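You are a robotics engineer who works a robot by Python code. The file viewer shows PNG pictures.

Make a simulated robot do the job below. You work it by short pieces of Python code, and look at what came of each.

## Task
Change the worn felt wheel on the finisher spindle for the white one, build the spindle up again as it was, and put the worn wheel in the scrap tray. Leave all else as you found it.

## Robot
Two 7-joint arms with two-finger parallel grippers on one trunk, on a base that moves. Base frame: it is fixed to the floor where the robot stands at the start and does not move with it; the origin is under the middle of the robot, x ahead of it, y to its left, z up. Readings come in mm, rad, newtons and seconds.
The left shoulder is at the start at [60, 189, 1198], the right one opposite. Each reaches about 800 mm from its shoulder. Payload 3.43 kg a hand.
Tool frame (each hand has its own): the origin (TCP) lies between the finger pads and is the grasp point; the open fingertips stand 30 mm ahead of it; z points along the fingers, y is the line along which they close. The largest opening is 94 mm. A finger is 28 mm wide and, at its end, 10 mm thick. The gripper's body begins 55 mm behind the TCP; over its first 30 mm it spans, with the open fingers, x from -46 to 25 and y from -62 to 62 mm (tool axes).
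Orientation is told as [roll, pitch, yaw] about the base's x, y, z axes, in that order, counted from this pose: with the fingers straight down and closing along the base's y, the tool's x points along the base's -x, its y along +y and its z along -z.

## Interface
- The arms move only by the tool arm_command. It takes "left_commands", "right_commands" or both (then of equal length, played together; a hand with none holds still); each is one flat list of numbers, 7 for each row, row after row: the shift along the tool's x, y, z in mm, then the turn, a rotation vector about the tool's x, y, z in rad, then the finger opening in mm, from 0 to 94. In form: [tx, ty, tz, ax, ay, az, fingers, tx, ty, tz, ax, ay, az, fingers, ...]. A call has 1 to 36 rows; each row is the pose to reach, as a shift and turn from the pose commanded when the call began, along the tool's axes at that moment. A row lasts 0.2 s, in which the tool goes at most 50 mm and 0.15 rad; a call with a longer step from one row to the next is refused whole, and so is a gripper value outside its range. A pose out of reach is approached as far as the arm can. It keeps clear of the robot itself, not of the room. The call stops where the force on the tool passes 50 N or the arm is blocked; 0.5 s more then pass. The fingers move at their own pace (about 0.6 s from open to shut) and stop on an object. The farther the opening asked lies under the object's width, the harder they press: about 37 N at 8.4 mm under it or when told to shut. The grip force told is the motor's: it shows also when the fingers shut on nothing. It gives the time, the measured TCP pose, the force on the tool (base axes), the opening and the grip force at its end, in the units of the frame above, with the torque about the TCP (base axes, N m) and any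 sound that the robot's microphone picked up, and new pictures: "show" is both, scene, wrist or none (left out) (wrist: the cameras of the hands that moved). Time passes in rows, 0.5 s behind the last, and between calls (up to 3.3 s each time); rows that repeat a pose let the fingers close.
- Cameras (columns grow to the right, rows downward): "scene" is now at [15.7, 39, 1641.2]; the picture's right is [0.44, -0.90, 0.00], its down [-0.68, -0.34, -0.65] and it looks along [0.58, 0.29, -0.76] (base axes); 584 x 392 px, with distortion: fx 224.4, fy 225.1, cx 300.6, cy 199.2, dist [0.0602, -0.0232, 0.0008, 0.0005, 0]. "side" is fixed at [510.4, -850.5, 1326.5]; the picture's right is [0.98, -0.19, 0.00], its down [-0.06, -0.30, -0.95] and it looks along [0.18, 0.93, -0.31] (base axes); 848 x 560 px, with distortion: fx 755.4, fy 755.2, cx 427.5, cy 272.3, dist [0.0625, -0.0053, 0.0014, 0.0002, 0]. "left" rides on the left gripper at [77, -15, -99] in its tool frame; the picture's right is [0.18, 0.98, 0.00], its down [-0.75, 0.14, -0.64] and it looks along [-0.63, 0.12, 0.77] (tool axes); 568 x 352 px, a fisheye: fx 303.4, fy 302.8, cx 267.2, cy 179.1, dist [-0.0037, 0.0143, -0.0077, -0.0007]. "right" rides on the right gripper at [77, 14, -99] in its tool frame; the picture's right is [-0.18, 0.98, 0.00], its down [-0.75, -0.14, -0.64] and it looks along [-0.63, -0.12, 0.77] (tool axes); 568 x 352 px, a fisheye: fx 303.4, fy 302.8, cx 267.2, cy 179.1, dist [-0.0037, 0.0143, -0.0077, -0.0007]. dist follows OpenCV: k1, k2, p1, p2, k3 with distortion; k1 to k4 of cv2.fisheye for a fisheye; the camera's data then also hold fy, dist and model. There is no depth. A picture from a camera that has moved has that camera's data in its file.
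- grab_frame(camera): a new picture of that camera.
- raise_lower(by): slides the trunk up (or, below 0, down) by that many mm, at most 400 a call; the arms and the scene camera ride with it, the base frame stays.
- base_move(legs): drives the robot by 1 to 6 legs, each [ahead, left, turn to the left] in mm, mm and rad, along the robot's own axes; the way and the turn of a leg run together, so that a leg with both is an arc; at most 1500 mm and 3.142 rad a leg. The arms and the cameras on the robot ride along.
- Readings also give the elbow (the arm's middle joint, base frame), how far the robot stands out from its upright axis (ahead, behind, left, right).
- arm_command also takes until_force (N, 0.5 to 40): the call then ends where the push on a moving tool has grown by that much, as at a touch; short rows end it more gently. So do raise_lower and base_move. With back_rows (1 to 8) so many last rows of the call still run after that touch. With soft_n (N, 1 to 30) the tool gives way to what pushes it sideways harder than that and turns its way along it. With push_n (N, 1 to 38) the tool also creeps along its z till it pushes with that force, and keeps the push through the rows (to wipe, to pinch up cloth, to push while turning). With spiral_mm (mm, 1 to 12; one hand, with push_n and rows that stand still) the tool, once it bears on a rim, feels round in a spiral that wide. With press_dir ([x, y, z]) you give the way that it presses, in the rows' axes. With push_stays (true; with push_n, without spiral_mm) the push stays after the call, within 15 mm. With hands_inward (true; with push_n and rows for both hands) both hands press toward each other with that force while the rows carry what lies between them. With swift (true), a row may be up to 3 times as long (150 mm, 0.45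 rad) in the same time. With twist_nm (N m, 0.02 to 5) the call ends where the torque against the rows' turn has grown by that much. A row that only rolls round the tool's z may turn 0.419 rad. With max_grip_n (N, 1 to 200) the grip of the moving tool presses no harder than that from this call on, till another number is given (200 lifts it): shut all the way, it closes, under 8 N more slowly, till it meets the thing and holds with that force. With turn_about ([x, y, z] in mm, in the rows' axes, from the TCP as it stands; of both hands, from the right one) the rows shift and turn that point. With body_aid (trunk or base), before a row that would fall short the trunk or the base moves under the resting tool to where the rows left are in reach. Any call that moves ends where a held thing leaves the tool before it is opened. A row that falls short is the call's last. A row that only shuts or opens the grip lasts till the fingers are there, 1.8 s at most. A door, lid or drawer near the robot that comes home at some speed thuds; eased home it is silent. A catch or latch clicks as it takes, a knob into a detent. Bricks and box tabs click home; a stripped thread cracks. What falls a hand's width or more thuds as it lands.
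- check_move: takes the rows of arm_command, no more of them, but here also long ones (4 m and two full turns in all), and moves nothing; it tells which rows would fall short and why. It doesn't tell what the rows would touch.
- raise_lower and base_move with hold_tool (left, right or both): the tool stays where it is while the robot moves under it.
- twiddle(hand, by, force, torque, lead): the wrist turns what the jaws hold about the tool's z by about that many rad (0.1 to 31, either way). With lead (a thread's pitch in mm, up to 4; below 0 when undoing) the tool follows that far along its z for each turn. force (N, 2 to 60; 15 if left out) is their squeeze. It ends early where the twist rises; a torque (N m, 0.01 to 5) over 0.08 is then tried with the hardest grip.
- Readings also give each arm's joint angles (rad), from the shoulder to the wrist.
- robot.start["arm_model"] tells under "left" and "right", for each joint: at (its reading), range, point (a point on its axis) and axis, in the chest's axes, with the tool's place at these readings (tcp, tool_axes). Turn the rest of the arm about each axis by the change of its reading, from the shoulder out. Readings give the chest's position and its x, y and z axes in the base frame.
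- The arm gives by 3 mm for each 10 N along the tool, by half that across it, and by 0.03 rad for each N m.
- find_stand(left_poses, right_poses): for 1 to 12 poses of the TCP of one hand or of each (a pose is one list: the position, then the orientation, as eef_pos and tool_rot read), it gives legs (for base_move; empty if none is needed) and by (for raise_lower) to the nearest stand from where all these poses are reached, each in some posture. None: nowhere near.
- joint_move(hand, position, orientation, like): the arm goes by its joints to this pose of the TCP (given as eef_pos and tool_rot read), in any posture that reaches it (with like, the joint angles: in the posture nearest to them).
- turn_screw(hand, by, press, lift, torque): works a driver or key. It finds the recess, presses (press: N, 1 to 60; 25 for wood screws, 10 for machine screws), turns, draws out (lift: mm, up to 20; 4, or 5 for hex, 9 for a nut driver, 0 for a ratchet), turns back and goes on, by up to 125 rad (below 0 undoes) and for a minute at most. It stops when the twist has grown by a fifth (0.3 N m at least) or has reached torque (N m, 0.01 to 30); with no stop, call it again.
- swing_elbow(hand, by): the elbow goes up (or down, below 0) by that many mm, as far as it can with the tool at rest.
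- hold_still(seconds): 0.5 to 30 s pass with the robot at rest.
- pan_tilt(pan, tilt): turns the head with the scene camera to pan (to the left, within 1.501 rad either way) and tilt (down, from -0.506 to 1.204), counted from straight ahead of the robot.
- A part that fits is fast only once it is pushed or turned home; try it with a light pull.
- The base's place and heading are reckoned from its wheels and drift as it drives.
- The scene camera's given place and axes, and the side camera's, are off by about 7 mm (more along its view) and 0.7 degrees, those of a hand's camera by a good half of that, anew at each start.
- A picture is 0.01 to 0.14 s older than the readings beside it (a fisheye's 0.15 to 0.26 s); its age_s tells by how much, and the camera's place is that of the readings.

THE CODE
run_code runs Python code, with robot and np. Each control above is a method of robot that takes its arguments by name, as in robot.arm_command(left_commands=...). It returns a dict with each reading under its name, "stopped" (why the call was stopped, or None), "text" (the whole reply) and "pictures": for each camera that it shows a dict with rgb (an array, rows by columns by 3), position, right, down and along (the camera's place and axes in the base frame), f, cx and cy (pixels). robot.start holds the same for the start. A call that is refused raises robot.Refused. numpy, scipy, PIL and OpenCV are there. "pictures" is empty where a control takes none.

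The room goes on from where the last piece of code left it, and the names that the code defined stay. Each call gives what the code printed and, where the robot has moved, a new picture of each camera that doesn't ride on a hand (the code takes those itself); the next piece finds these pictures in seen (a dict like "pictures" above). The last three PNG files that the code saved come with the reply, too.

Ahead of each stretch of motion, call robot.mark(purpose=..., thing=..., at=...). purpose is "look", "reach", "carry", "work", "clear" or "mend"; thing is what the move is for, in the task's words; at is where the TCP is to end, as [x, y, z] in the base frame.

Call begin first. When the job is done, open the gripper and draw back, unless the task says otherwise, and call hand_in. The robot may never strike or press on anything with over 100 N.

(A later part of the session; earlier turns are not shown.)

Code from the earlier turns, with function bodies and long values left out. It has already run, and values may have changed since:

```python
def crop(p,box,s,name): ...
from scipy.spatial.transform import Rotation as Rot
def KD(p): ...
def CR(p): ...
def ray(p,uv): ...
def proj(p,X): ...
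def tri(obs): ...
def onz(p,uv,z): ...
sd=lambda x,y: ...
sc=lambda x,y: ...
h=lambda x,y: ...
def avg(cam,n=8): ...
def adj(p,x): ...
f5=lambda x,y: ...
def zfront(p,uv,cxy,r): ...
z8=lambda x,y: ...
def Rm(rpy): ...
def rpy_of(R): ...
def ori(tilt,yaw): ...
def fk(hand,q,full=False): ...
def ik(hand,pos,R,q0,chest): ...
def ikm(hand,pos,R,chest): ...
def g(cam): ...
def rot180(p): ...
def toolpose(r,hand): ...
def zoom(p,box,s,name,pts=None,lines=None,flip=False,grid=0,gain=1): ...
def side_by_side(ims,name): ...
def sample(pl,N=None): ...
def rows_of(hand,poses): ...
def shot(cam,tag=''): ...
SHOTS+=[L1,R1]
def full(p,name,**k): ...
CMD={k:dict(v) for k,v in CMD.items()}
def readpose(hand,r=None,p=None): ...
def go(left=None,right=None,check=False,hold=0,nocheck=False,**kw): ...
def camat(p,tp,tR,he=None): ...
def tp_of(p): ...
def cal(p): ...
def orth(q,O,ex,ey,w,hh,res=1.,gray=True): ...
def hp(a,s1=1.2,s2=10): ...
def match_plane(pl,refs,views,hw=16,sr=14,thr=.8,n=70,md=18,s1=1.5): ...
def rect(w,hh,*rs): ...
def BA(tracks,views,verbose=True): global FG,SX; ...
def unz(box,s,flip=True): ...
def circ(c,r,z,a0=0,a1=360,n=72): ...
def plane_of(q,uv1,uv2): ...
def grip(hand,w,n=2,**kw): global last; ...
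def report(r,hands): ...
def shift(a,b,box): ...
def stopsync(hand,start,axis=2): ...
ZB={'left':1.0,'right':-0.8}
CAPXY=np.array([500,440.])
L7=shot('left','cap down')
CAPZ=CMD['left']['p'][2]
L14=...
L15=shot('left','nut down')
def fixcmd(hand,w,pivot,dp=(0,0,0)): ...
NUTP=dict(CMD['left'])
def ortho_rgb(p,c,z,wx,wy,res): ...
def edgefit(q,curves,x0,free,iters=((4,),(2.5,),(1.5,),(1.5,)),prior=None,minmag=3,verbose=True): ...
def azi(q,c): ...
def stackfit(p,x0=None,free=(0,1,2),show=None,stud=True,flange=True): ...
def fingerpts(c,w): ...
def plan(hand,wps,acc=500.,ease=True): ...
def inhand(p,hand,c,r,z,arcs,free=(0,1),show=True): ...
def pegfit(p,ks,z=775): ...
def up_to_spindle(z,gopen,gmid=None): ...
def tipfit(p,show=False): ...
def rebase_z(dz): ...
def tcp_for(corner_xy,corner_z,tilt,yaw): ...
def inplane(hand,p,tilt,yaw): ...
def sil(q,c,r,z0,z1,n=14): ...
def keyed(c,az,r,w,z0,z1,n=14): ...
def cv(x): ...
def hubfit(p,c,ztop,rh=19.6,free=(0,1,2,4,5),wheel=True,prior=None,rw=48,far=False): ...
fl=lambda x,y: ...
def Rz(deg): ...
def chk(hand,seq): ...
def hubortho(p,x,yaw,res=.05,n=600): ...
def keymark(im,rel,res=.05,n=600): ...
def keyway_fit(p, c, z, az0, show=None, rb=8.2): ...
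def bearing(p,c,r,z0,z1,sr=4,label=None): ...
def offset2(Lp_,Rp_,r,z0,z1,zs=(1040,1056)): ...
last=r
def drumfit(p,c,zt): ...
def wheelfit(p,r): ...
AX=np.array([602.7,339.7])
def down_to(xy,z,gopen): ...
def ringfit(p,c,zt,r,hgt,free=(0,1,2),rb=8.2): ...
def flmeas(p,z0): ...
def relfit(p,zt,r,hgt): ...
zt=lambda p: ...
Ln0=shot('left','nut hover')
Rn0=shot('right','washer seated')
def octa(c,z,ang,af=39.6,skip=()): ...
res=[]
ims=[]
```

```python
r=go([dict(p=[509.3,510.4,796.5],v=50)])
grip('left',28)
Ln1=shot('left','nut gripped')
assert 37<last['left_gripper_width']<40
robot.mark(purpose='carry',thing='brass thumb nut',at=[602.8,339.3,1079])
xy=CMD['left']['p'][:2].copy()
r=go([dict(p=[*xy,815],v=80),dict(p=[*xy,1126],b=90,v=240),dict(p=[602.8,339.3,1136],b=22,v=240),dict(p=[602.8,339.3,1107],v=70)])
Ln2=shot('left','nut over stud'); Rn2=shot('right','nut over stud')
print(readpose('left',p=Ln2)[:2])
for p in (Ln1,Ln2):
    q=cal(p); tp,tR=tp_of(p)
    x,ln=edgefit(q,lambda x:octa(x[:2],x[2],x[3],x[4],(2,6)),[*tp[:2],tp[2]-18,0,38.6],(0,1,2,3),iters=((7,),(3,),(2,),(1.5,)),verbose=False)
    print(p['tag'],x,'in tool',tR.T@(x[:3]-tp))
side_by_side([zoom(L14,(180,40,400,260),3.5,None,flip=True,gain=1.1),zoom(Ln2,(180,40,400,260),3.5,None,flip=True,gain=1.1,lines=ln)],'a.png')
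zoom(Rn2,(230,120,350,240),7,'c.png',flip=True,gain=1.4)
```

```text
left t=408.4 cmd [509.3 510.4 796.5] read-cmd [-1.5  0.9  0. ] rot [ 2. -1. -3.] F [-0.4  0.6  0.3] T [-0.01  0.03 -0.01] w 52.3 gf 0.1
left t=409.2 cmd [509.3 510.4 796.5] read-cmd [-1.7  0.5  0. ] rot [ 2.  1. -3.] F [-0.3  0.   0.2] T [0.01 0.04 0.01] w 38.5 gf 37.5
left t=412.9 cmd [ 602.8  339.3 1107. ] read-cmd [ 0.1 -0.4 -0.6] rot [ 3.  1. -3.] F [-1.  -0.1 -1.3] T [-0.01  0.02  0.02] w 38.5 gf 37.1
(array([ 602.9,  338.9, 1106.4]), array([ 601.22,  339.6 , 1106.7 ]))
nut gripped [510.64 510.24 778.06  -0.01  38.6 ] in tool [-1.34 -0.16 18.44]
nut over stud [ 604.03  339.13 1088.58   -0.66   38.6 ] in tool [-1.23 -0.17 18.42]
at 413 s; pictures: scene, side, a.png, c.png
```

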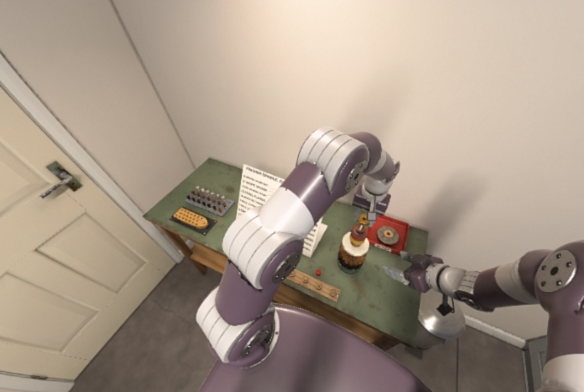

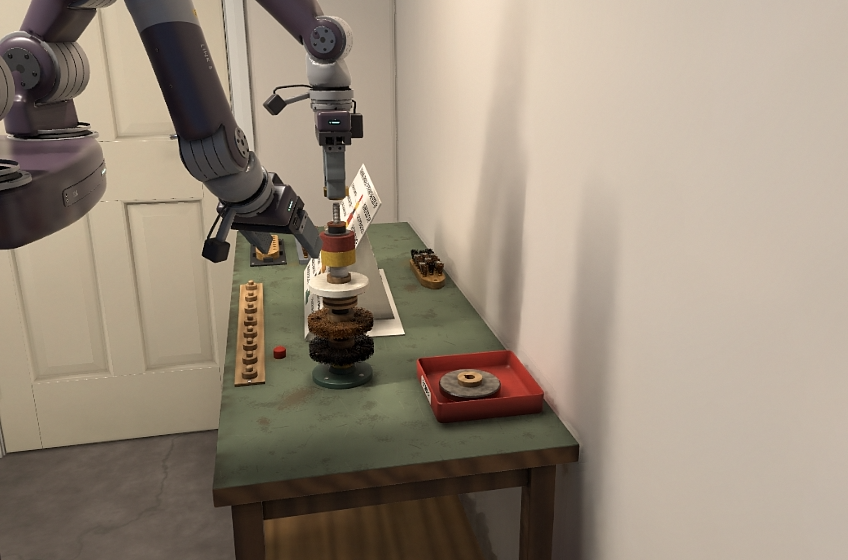

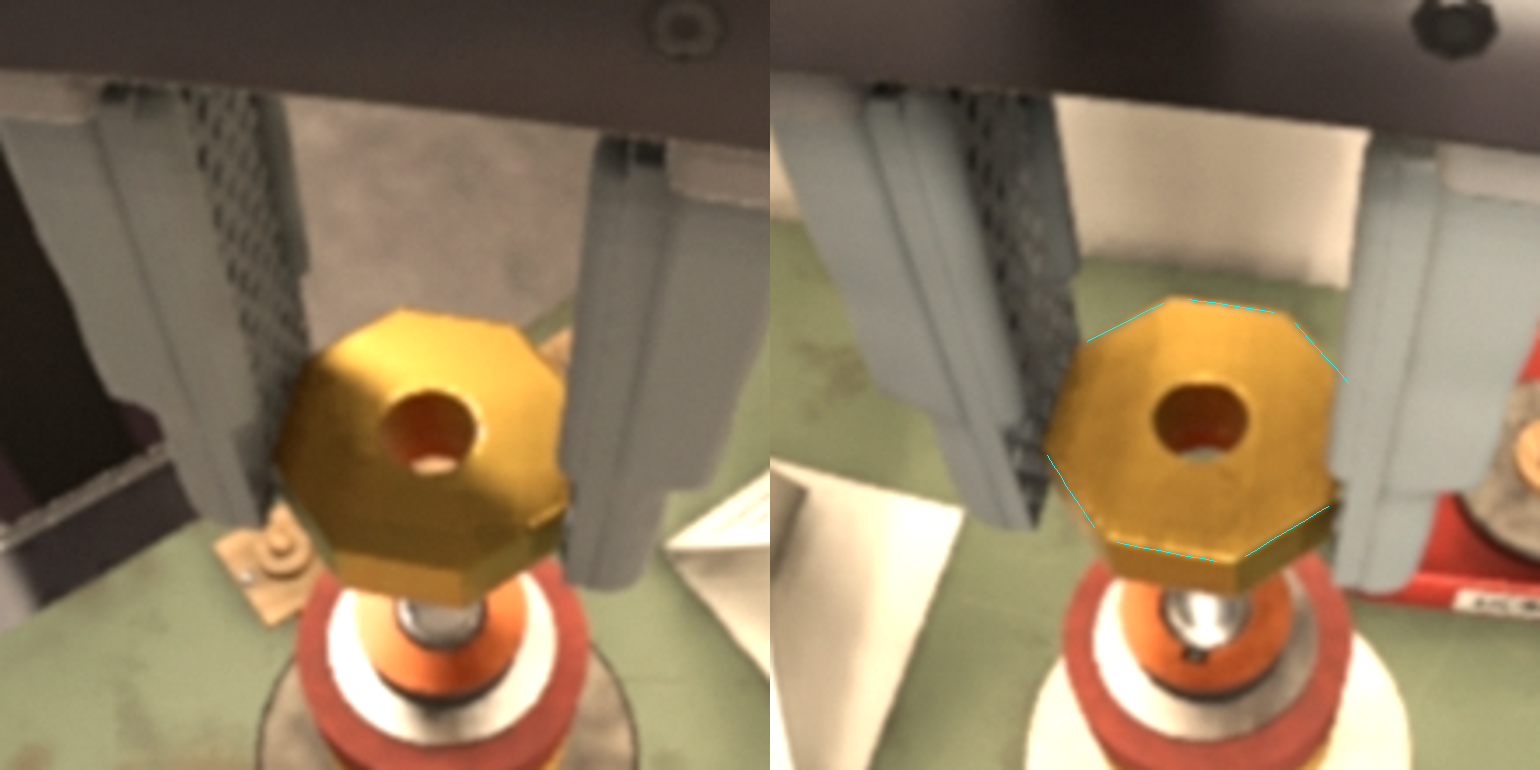

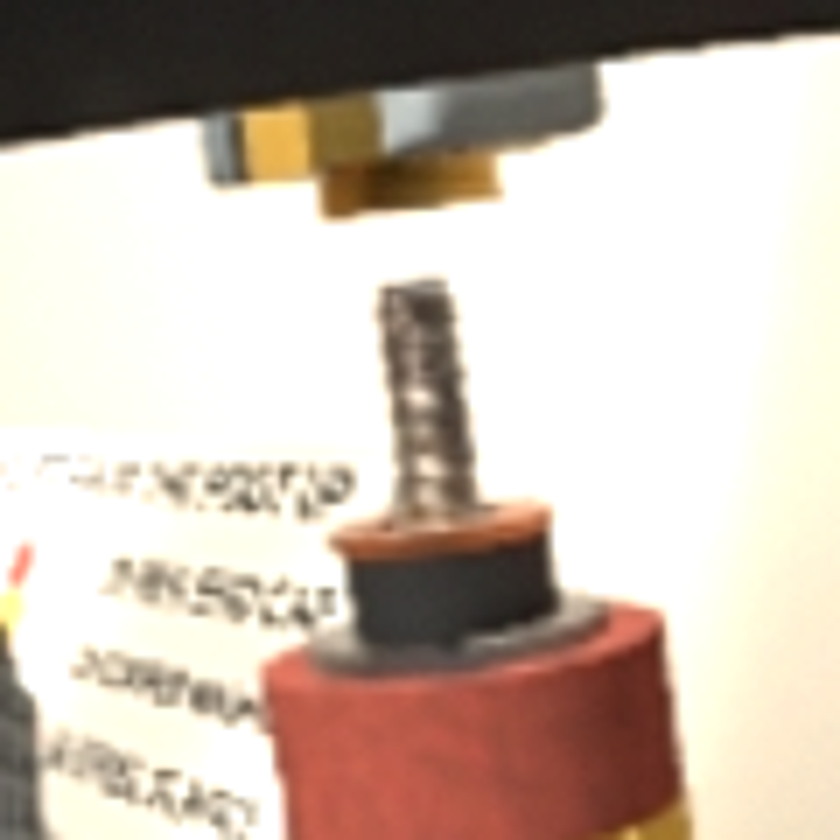

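```python
s,nn,l1=bearing(Rn2,AX,5.3,1038,1060,sr=4,label='stud R')
t,_,l2=bearing(Rn2,AX+s*nn,12,1072,1076.5,sr=3,label='hub R')
zoom(Rn2,(250,150,330,230),10,'c.png',flip=True,gain=1.0,lines=l1+l2)
q=cal(Ln2); a=azi(q,AX)
y,l3=edgefit(q,lambda x:[circ(x[:2],21,1016.5,a-75,a+75,30),circ(x[:2],27.45,1014-23.5,a-45,a+45,20)],[*AX],(0,1),iters=((4,),(3,),(2,),(1.5,)))
s2,n2,l4=bearing(Ln2,AX,27.45,994,1010,label='drum L')
s3,n3,l5=bearing(Ln2,AX,5.5,1033,1039,sr=3,label='stud L')
print('nut lateral',(np.array([604.03,339.13])-AX)@n2,'flange lateral',(y-AX)@n2)
zoom(Ln2,(220,20,360,190),6,'b.png',flip=True,lines=l3+l4+l5)
```

```text
stud R offset -0.05 along [-0.84  0.54] r 5.11
hub R offset -1.28 along [-0.84  0.54] r 12.1
  fit [602.6  340.04] n 48 / 50 mad 0.14
drum L offset 0.07 along [-0.26  0.97] r 27.33
stud L offset 1.23 along [-0.26  0.97] r 6.37
nut lateral -0.8912829438769014 flange lateral 0.35103679186212877
at 413 s; pictures: c.png, b.png
```

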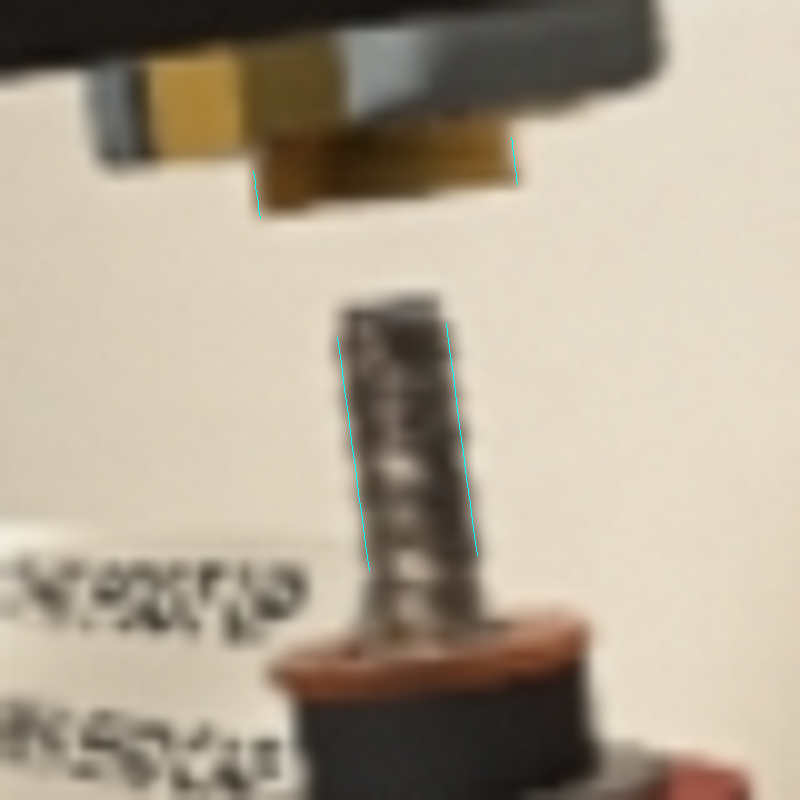

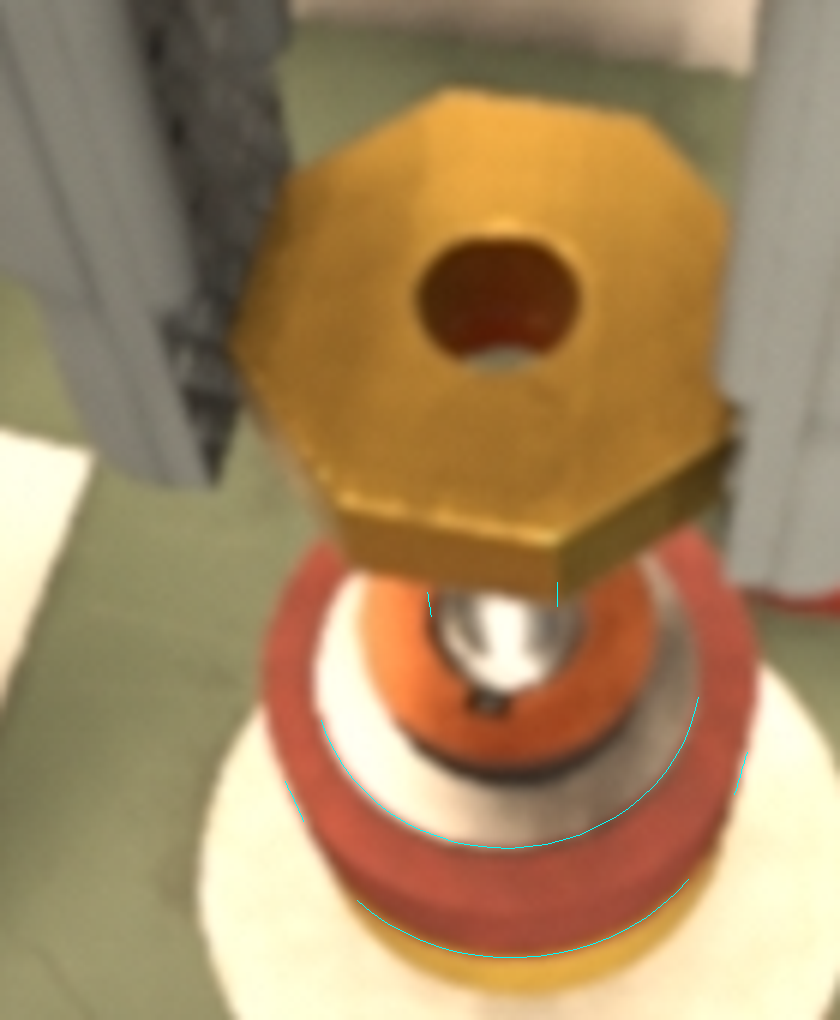

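```python
r=go([dict(p=[601.9,339.9,1101.5],v=15)])
Ln3=shot('left','nut at tip'); Rn3=shot('right','nut at tip')
def nutoff(L,R_,zh):
    s,nn,l1=bearing(R_,AX,5.3,1034,min(zh-3,1060),sr=4,label='stud R')
    t,_,l2=bearing(R_,AX+s*nn,12,zh+1,zh+5.5,sr=3,label='hub R')
    zoom(R_,(250,150,330,230),10,'c.png',flip=True,gain=1.0,lines=l1+l2)
    q=cal(L); a=azi(q,AX); tp,tR=tp_of(L)
    x,ln=edgefit(q,lambda x:octa(x[:2],x[2],x[3],x[4],(2,6)),[*tp[:2],tp[2]-18,0,38.6],(0,1,2,3),iters=((7,),(3,),(2,),(1.5,)),verbose=False)
    y,l3=edgefit(q,lambda x:[circ(x[:2],21,1016.5,a-75,a+75,30),circ(x[:2],27.45,1014-23.5,a-45,a+45,20)],[*AX],(0,1),iters=((4,),(3,),(2,),(1.5,)))
    s2,n2,l4=bearing(L,AX,27.45,994,1010,label='drum L')
    lat=(x[:2]-AX)@n2-((y-AX)@n2+s2)/2
    zoom(L,(220,20,360,190),6,'b.png',flip=True,lines=l3+l4+ln)
    o=np.linalg.solve([nn,n2],[t,lat]); print('lat',lat,'offset',o,'left only',x[:2]-y); return o
o=nutoff(Ln3,Rn3,1065.5)
```

```text
left t=414.0 cmd [ 601.9  339.9 1101.5] read-cmd [ 1.6 -0.6 -0.2] rot [ 3.  1. -3.] F [ 0.8  0.1 -0.7] T [-0.03  0.02 -0.01] w 38.5 gf 37.1
stud R offset -0.21 along [-0.84  0.54] r 5.1
hub R offset 0.06 along [-0.84  0.54] r 11.95
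  fit [602.57 338.96] n 49 / 50 mad 0.2
drum L offset -1.0 along [-0.25  0.97] r 27.54
lat 0.6601062399429768 offset [0.44 0.79] left only [0.71 0.69]
at 414 s; pictures: scene, side, c.png, b.png
```

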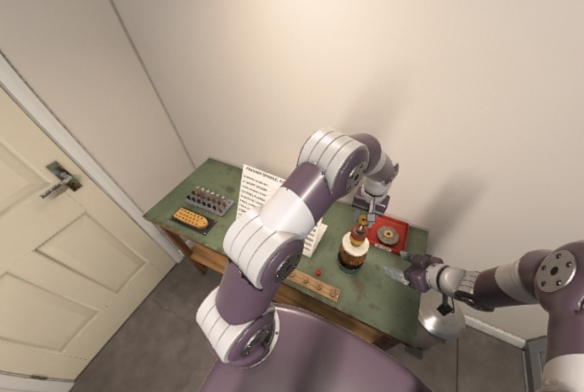

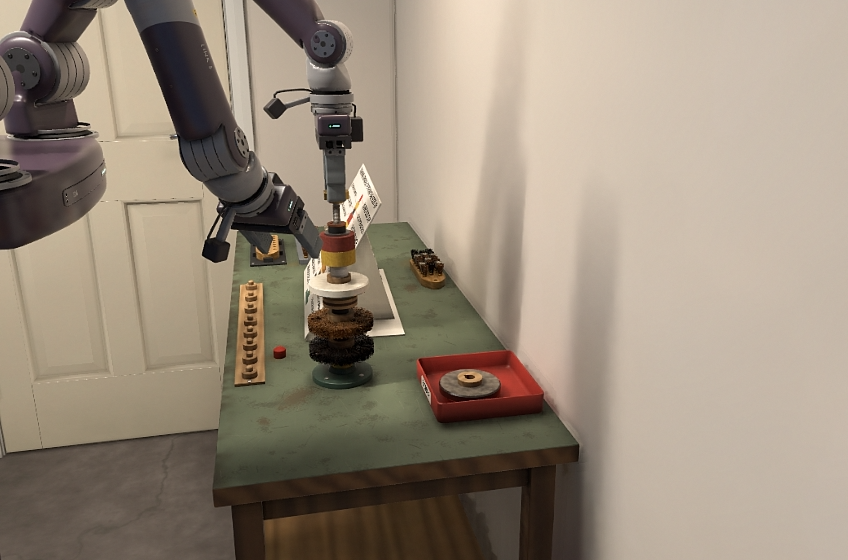

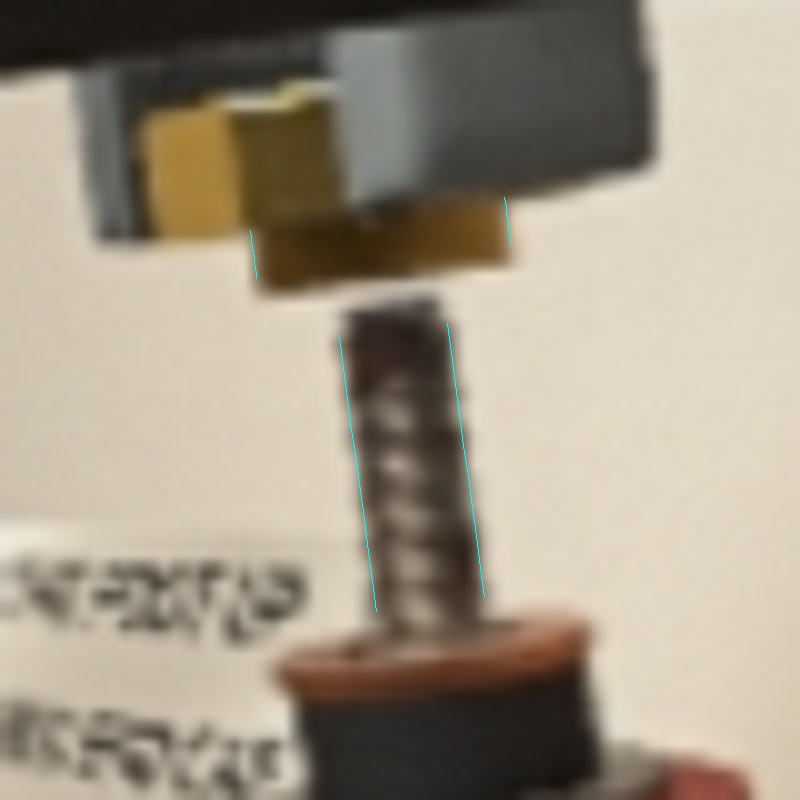

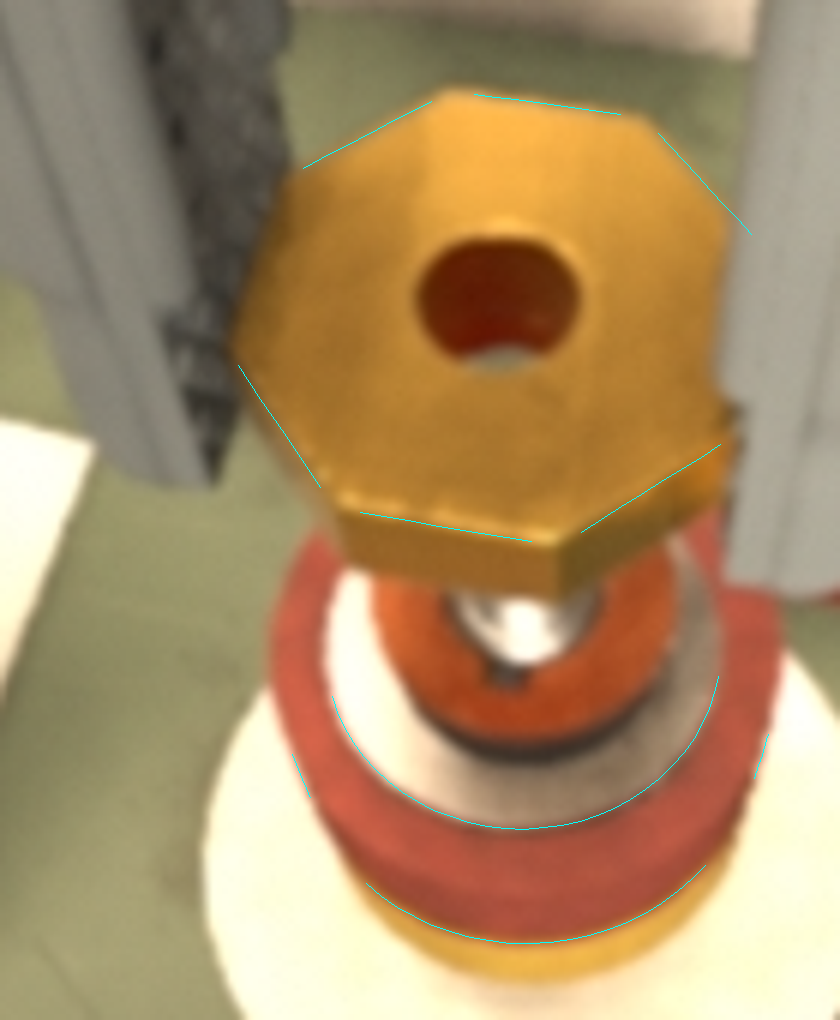

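```python
r=go([dict(p=[601.7,339.4,1100.3],v=6),dict(p=[601.7,339.4,1094],v=8),dict(p=[601.9,339.4,1072],v=15)],until_force=5)
print(r['stopped'])
if r['stopped']: stopsync('left',None)
Ln4=shot('left','nut on thread'); Rn4=shot('right','nut on thread')
side_by_side([zoom(SHOTS[27],(180,40,400,260),3.5,None,flip=True,gain=1.1),zoom(Ln4,(180,40,400,260),3.5,None,flip=True,gain=1.1)],'a.png')
side_by_side([zoom(SHOTS[28],(230,120,350,240),6,None,flip=True),zoom(Rn4,(230,120,350,240),6,None,flip=True)],'c.png')
```

```text
left t=417.4 cmd [ 601.9  339.4 1072. ] read-cmd [-1.4  0.1  3.2] rot [ 3. -1. -1.] F [0.5 0.5 1.1] T [0.03 0.   0.  ] w 38.5 gf 37.0
  STOP: stopped in row 14 (left hand): the force on the tool changed by as much as was asked; the commanded pose now lies on the row's line, as far along as the tool got | stopped in row 14 (left hand): the force on the tool changed by as much as was asked; the commanded pose now lies on the row's line, as far along as the tool got
stopped in row 14 (left hand): the force on the tool changed by as much as was asked; the commanded pose now lies on the row's line, as far along as the tool got
  synced [ 601.9   339.4  1074.99] [ 600.5  339.5 1075.2] [ 601.82  341.57 1074.79]
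at 417 s; pictures: scene, side, a.png, c.png
```

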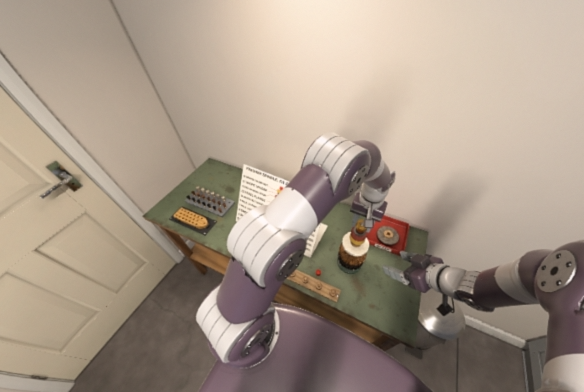

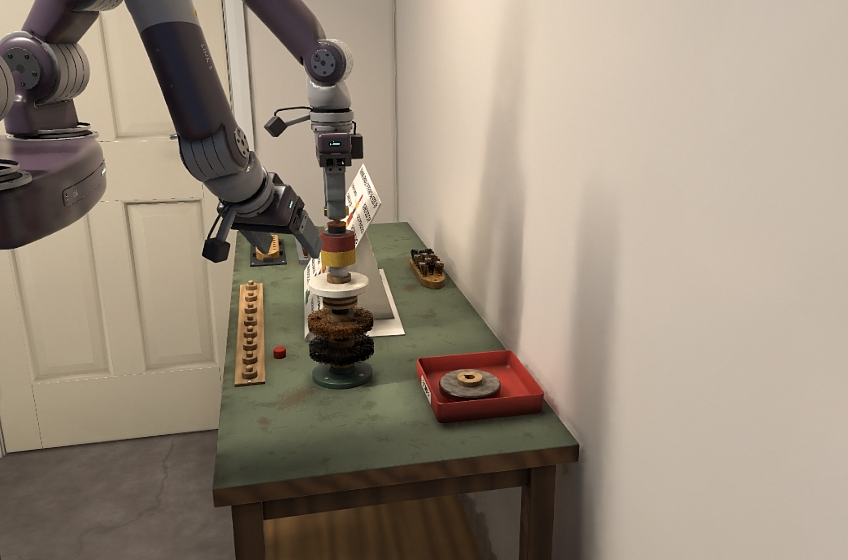

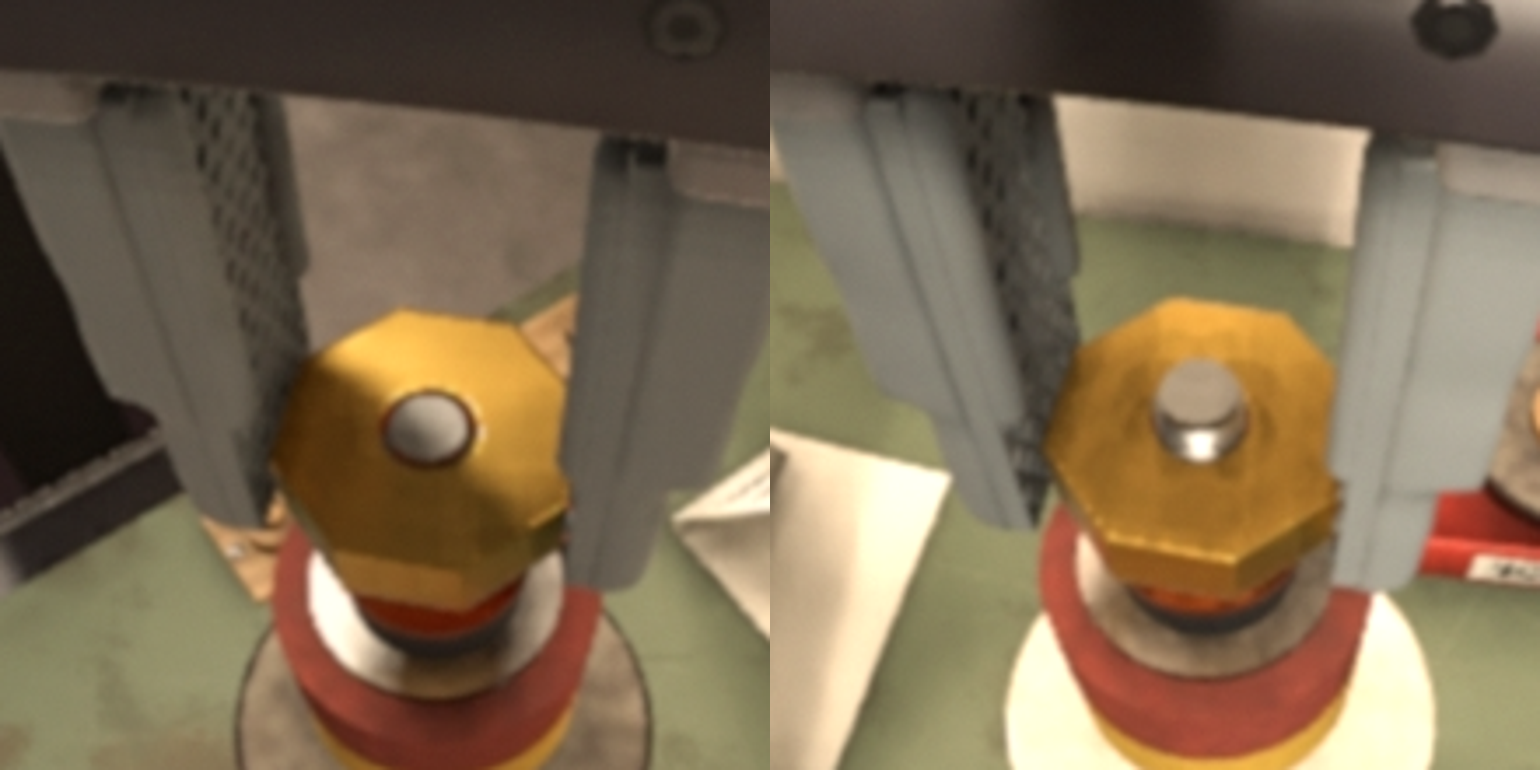

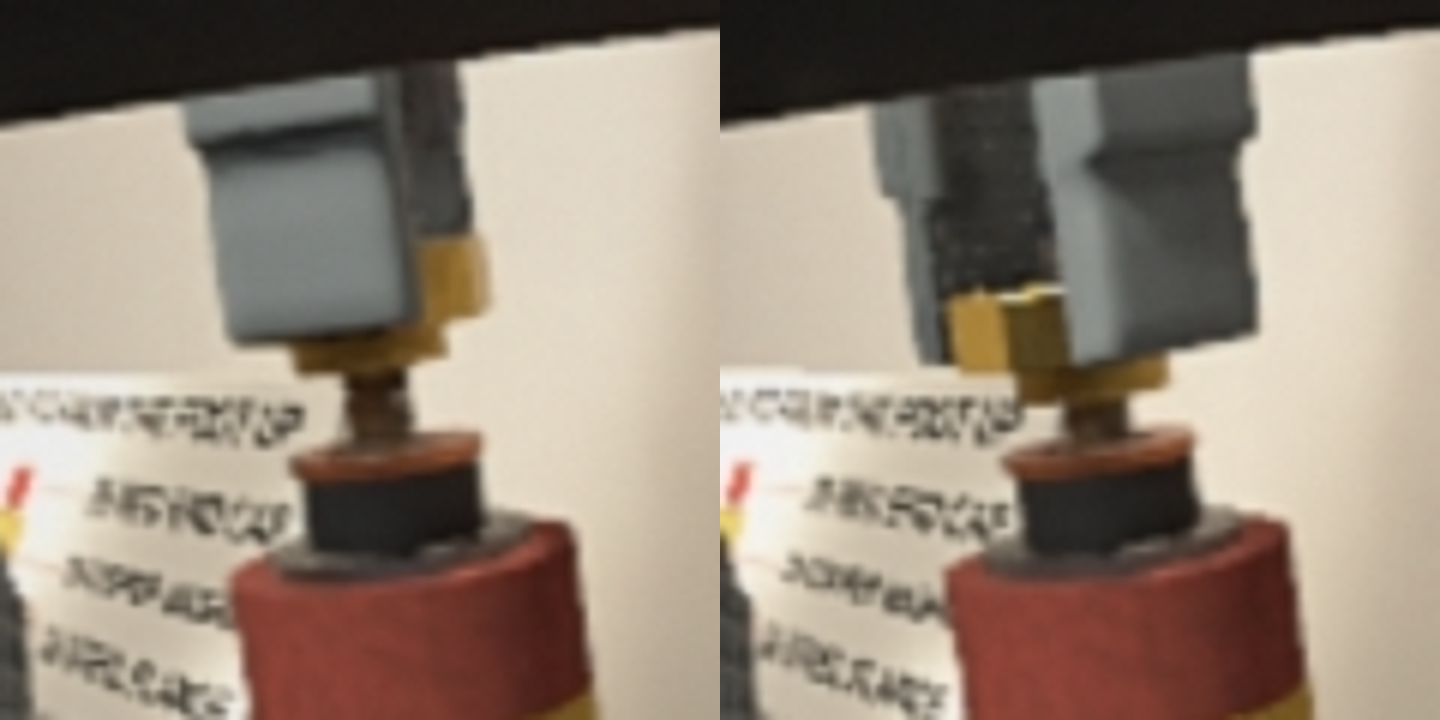

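```python
robot.mark(purpose='work',thing='brass thumb nut',at=[602.3,339.4,1067])
r=robot.twiddle(hand='left',by=31,force=20,torque=0.8,lead=2); last=r
print([l for l in r['text'].split('\n') if not l.startswith(('right_','trunk','robot x','stands','chest','head'))])
Ln5=shot('left','nut tw a'); Rn5=shot('right','nut tw a')
print(readpose('left',p=Ln5))
side_by_side([zoom(SHOTS[19],(180,40,400,260),3.5,None,flip=True,gain=1.1),zoom(Ln5,(180,40,400,260),3.5,None,flip=True,gain=1.1)],'a.png')
side_by_side([zoom(SHOTS[18],(230,120,350,240),6,None,flip=True),zoom(Rn5,(230,120,350,240),6,None,flip=True)],'c.png')
```

```text
['clock: 476.6', 'left_eef_pos: [602.6, 339.3, 1069.6]', 'left_tool_rot: [0.006, 0.003, -2.965]', 'left_contact_force: [-0.1, -0.5, -0.4]', 'left_mean force: [0.07, 0.01, 0.2]', 'left_wrist_torque: [0.0, 0.0, 0.0]', 'left_gripper_width: 58.7', 'left_gripper_force: 0.2', 'left_joint angles: [-0.312, 0.592, 0.447, 1.346, 0.007, 0.749, -2.658]', 'left_elbow: [396.7, 404.8, 1448.4]', 'fingers rolled: 18.675', 'strokes: 7']
(array([ 602.6,  339.3, 1069.6]), array([ 601.85,  340.  , 1070.29]), array([[ 0.98,  0.17,  0.01],
       [ 0.17, -0.98, -0.01],
       [ 0.  ,  0.01, -1.  ]]))
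at 477 s; pictures: scene, side, a.png, c.png
```

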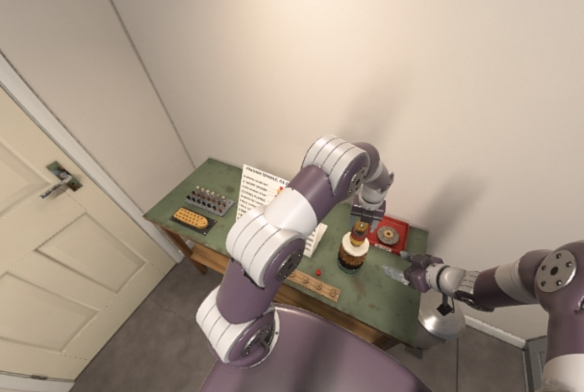

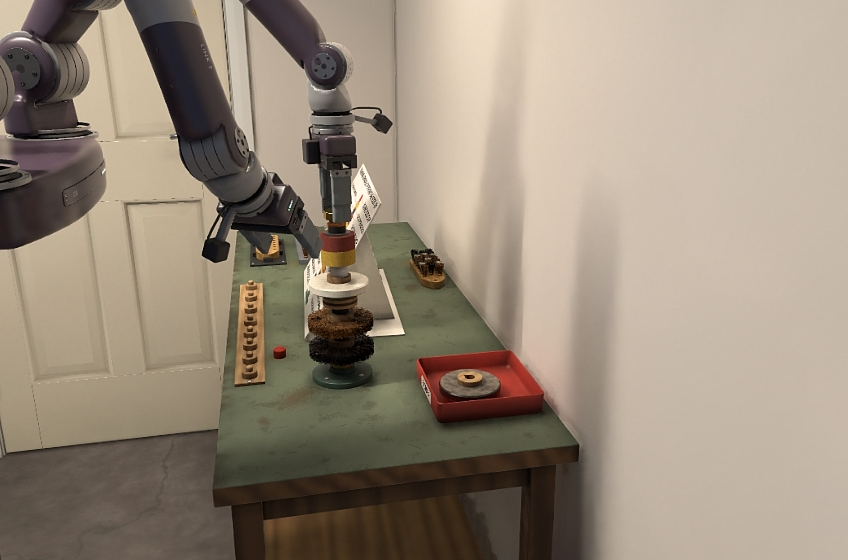

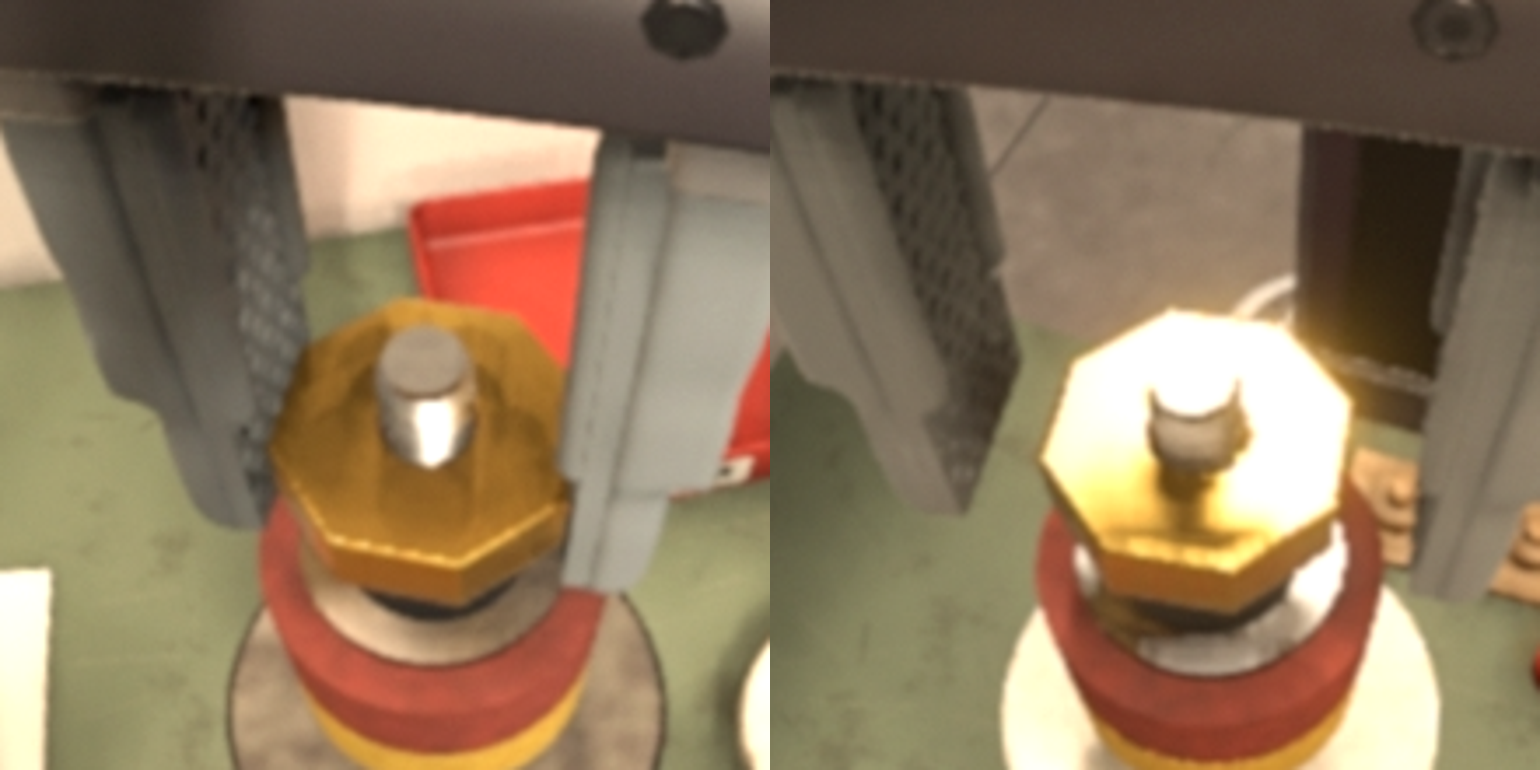

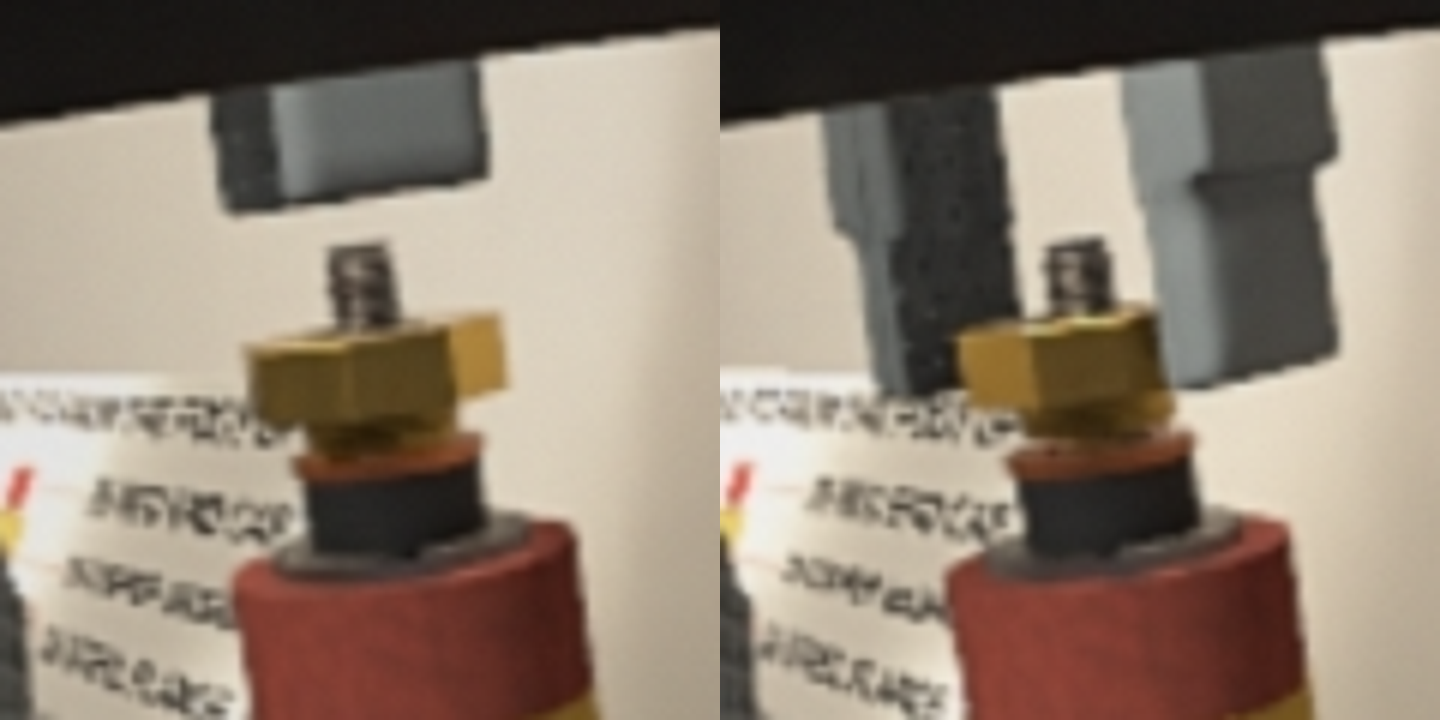

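```python
r=robot.twiddle(hand='left',by=14,force=20,torque=0.8,lead=2); last=r
print([l for l in r['text'].split('\n') if not l.startswith(('right_','trunk','robot x','stands','chest','head'))])
Ln6=shot('left','nut tw b'); Rn6=shot('right','nut tw b')
print(readpose('left',p=Ln6))
side_by_side([zoom(SHOTS[19],(180,40,400,260),3.5,None,flip=True,gain=1.1),zoom(Ln6,(180,40,400,260),3.5,None,flip=True,gain=1.1)],'a.png')
side_by_side([zoom(SHOTS[18],(230,120,350,240),6,None,flip=True),zoom(Rn6,(230,120,350,240),6,None,flip=True)],'c.png')
```

```text
['clock: 519.9', 'left_eef_pos: [602.4, 338.7, 1067.7]', 'left_tool_rot: [-0.003, -0.002, -0.852]', 'left_contact_force: [-1.3, -0.4, -0.3]', 'left_mean force: [0.2, 0.18, 0.07]', 'left_wrist_torque: [0.0, -0.04, 0.02]', 'left_gripper_width: 58.7', 'left_gripper_force: 0.1', 'left_joint angles: [-0.312, 0.597, 0.45, 1.335, 0.005, 0.757, -0.541]', 'left_elbow: [400.4, 404.7, 1447.9]', 'fingers rolled: 7.208', 'strokes: 5', 'stopped: the twist at the wrist rose to the torque asked for']
(array([ 602.4,  338.7, 1067.7]), array([ 602.53,  340.6 , 1069.28]), array([[-0.66,  0.75, -0.  ],
       [ 0.75,  0.66, -0.  ],
       [-0.  , -0.  , -1.  ]]))
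at 520 s; pictures: scene, side, a.png, c.png
```

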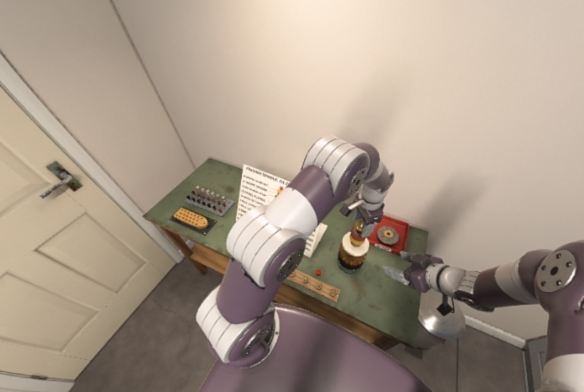

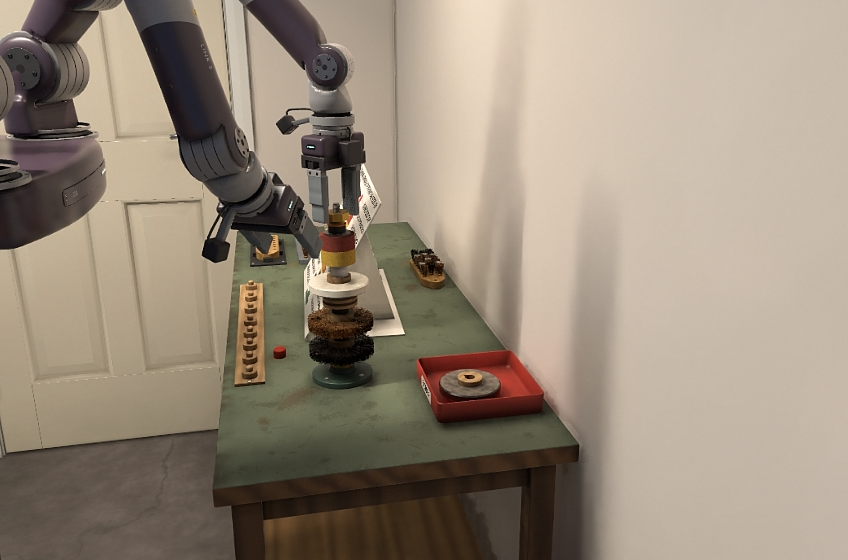

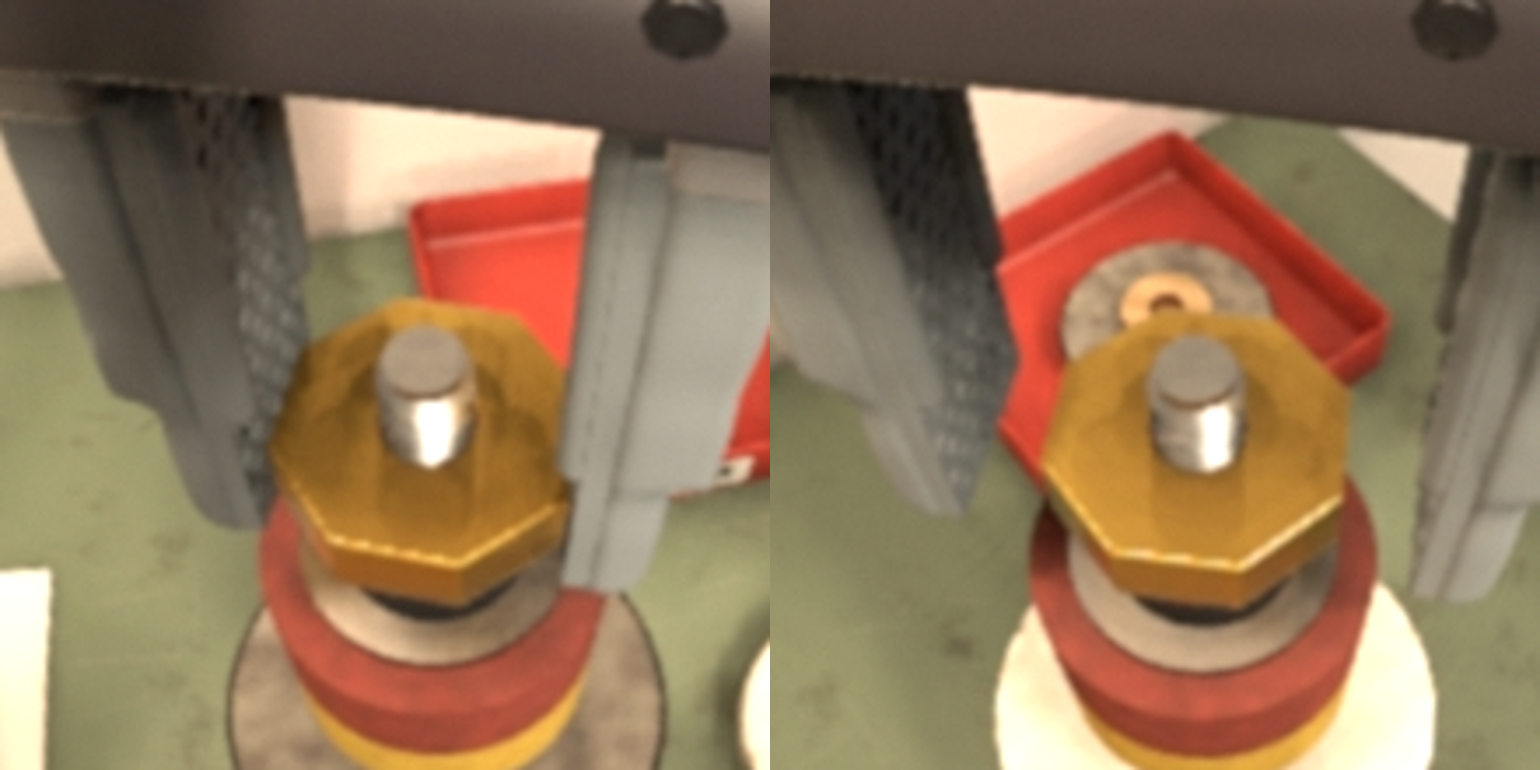

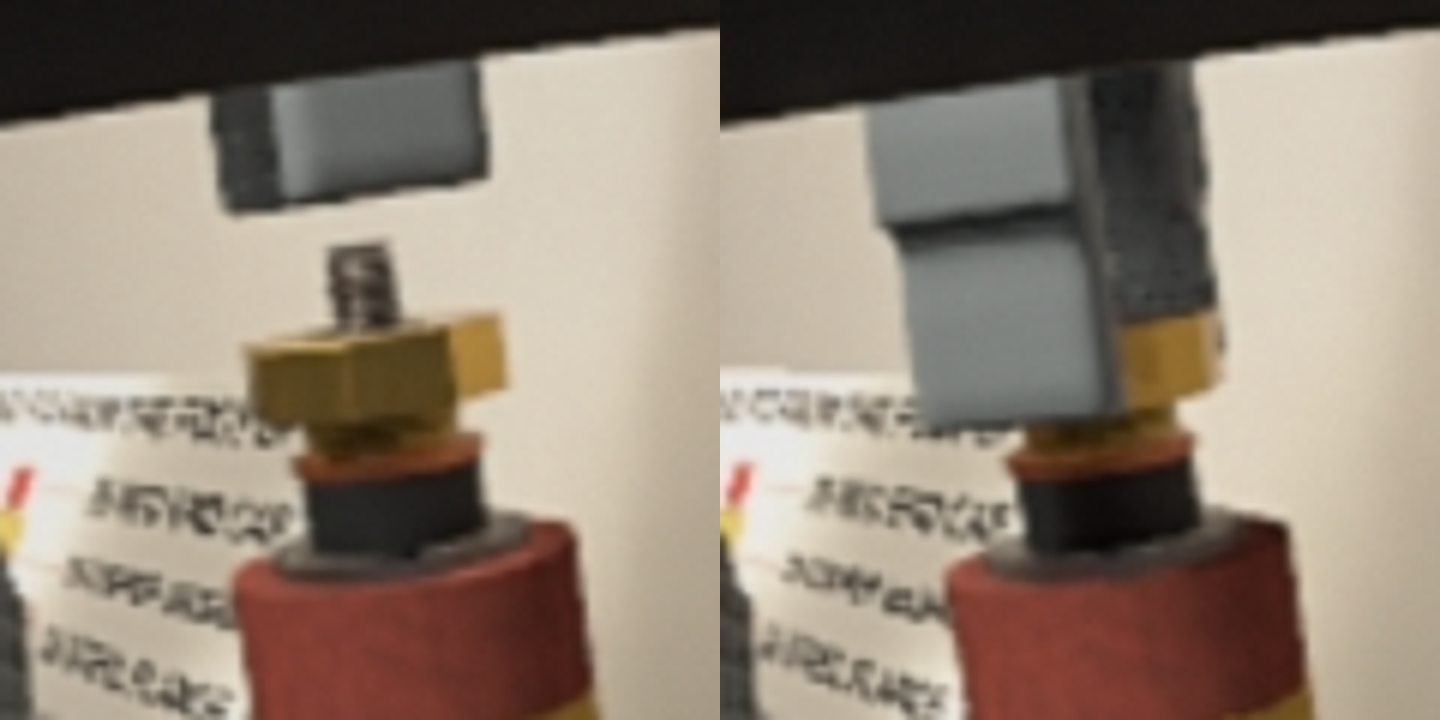

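```python
a,b,Rn=readpose('left',p=Ln6)
print(ZB, CAPXY, CAPZ, L7['cmd']['left']['p'], L7['tag'])
yaw=np.degrees(np.arctan2(Rn[1,1],Rn[0,1]))-90; print(yaw, Rot.from_matrix(Rn@(Rz(yaw)@np.diag([-1,1,-1.])).T).as_rotvec()*1000)
CMD['left']=dict(p=np.array([602.5,339.4,1068.2]),R=Rn.copy(),g=58.7)
R0=np.diag([-1,1,-1.])
robot.mark(purpose='reach',thing='red end cap',at=[500,438.5,792])
w=[dict(p=[602.5,339.4,1090],v=120),dict(p=[602.5,339.4,1122],v=200,b=18),dict(p=[500,438.5,1095],o=R0,b=80,v=220,g=36),dict(p=[500,438.5,845],v=240),dict(p=[500,438.5,813],v=90)]
r=go(w)
Lc0=shot('left','cap hover'); Rc0=shot('right','nut seated')
print(readpose('left',p=Lc0))
side_by_side([zoom(L7,(180,40,400,260),3.5,None,flip=True,gain=1.2),zoom(Lc0,(180,40,400,260),3.5,None,flip=True,gain=1.2)],'a.png')
side_by_side([zoom(SHOTS[18],(230,120,350,240),6,None,flip=True),zoom(Rc0,(230,120,350,240),6,None,flip=True)],'c.png')
```

```text
{'left': 0.0, 'right': 0.0} [500. 440.] 791.9489785019773 [500.   440.   791.95] cap down
-48.84004200808757 [-3.66  2.12  0.  ]
left t=524.0 cmd [500.  438.5 813. ] read-cmd [ 2.3 -0.5 -0.2] rot [-3. -1. -1.] F [-0.8  0.   0.2] T [0.01 0.01 0.01] w 35.8 gf 0.1
(array([502.3, 438. , 812.8]), array([501.92, 438.99, 813.69]), array([[-1.,  0.,  0.],
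       [ 0.,  1., -0.],
       [-0., -0., -1.]]))
at 524 s; pictures: scene, side, a.png, c.png
```

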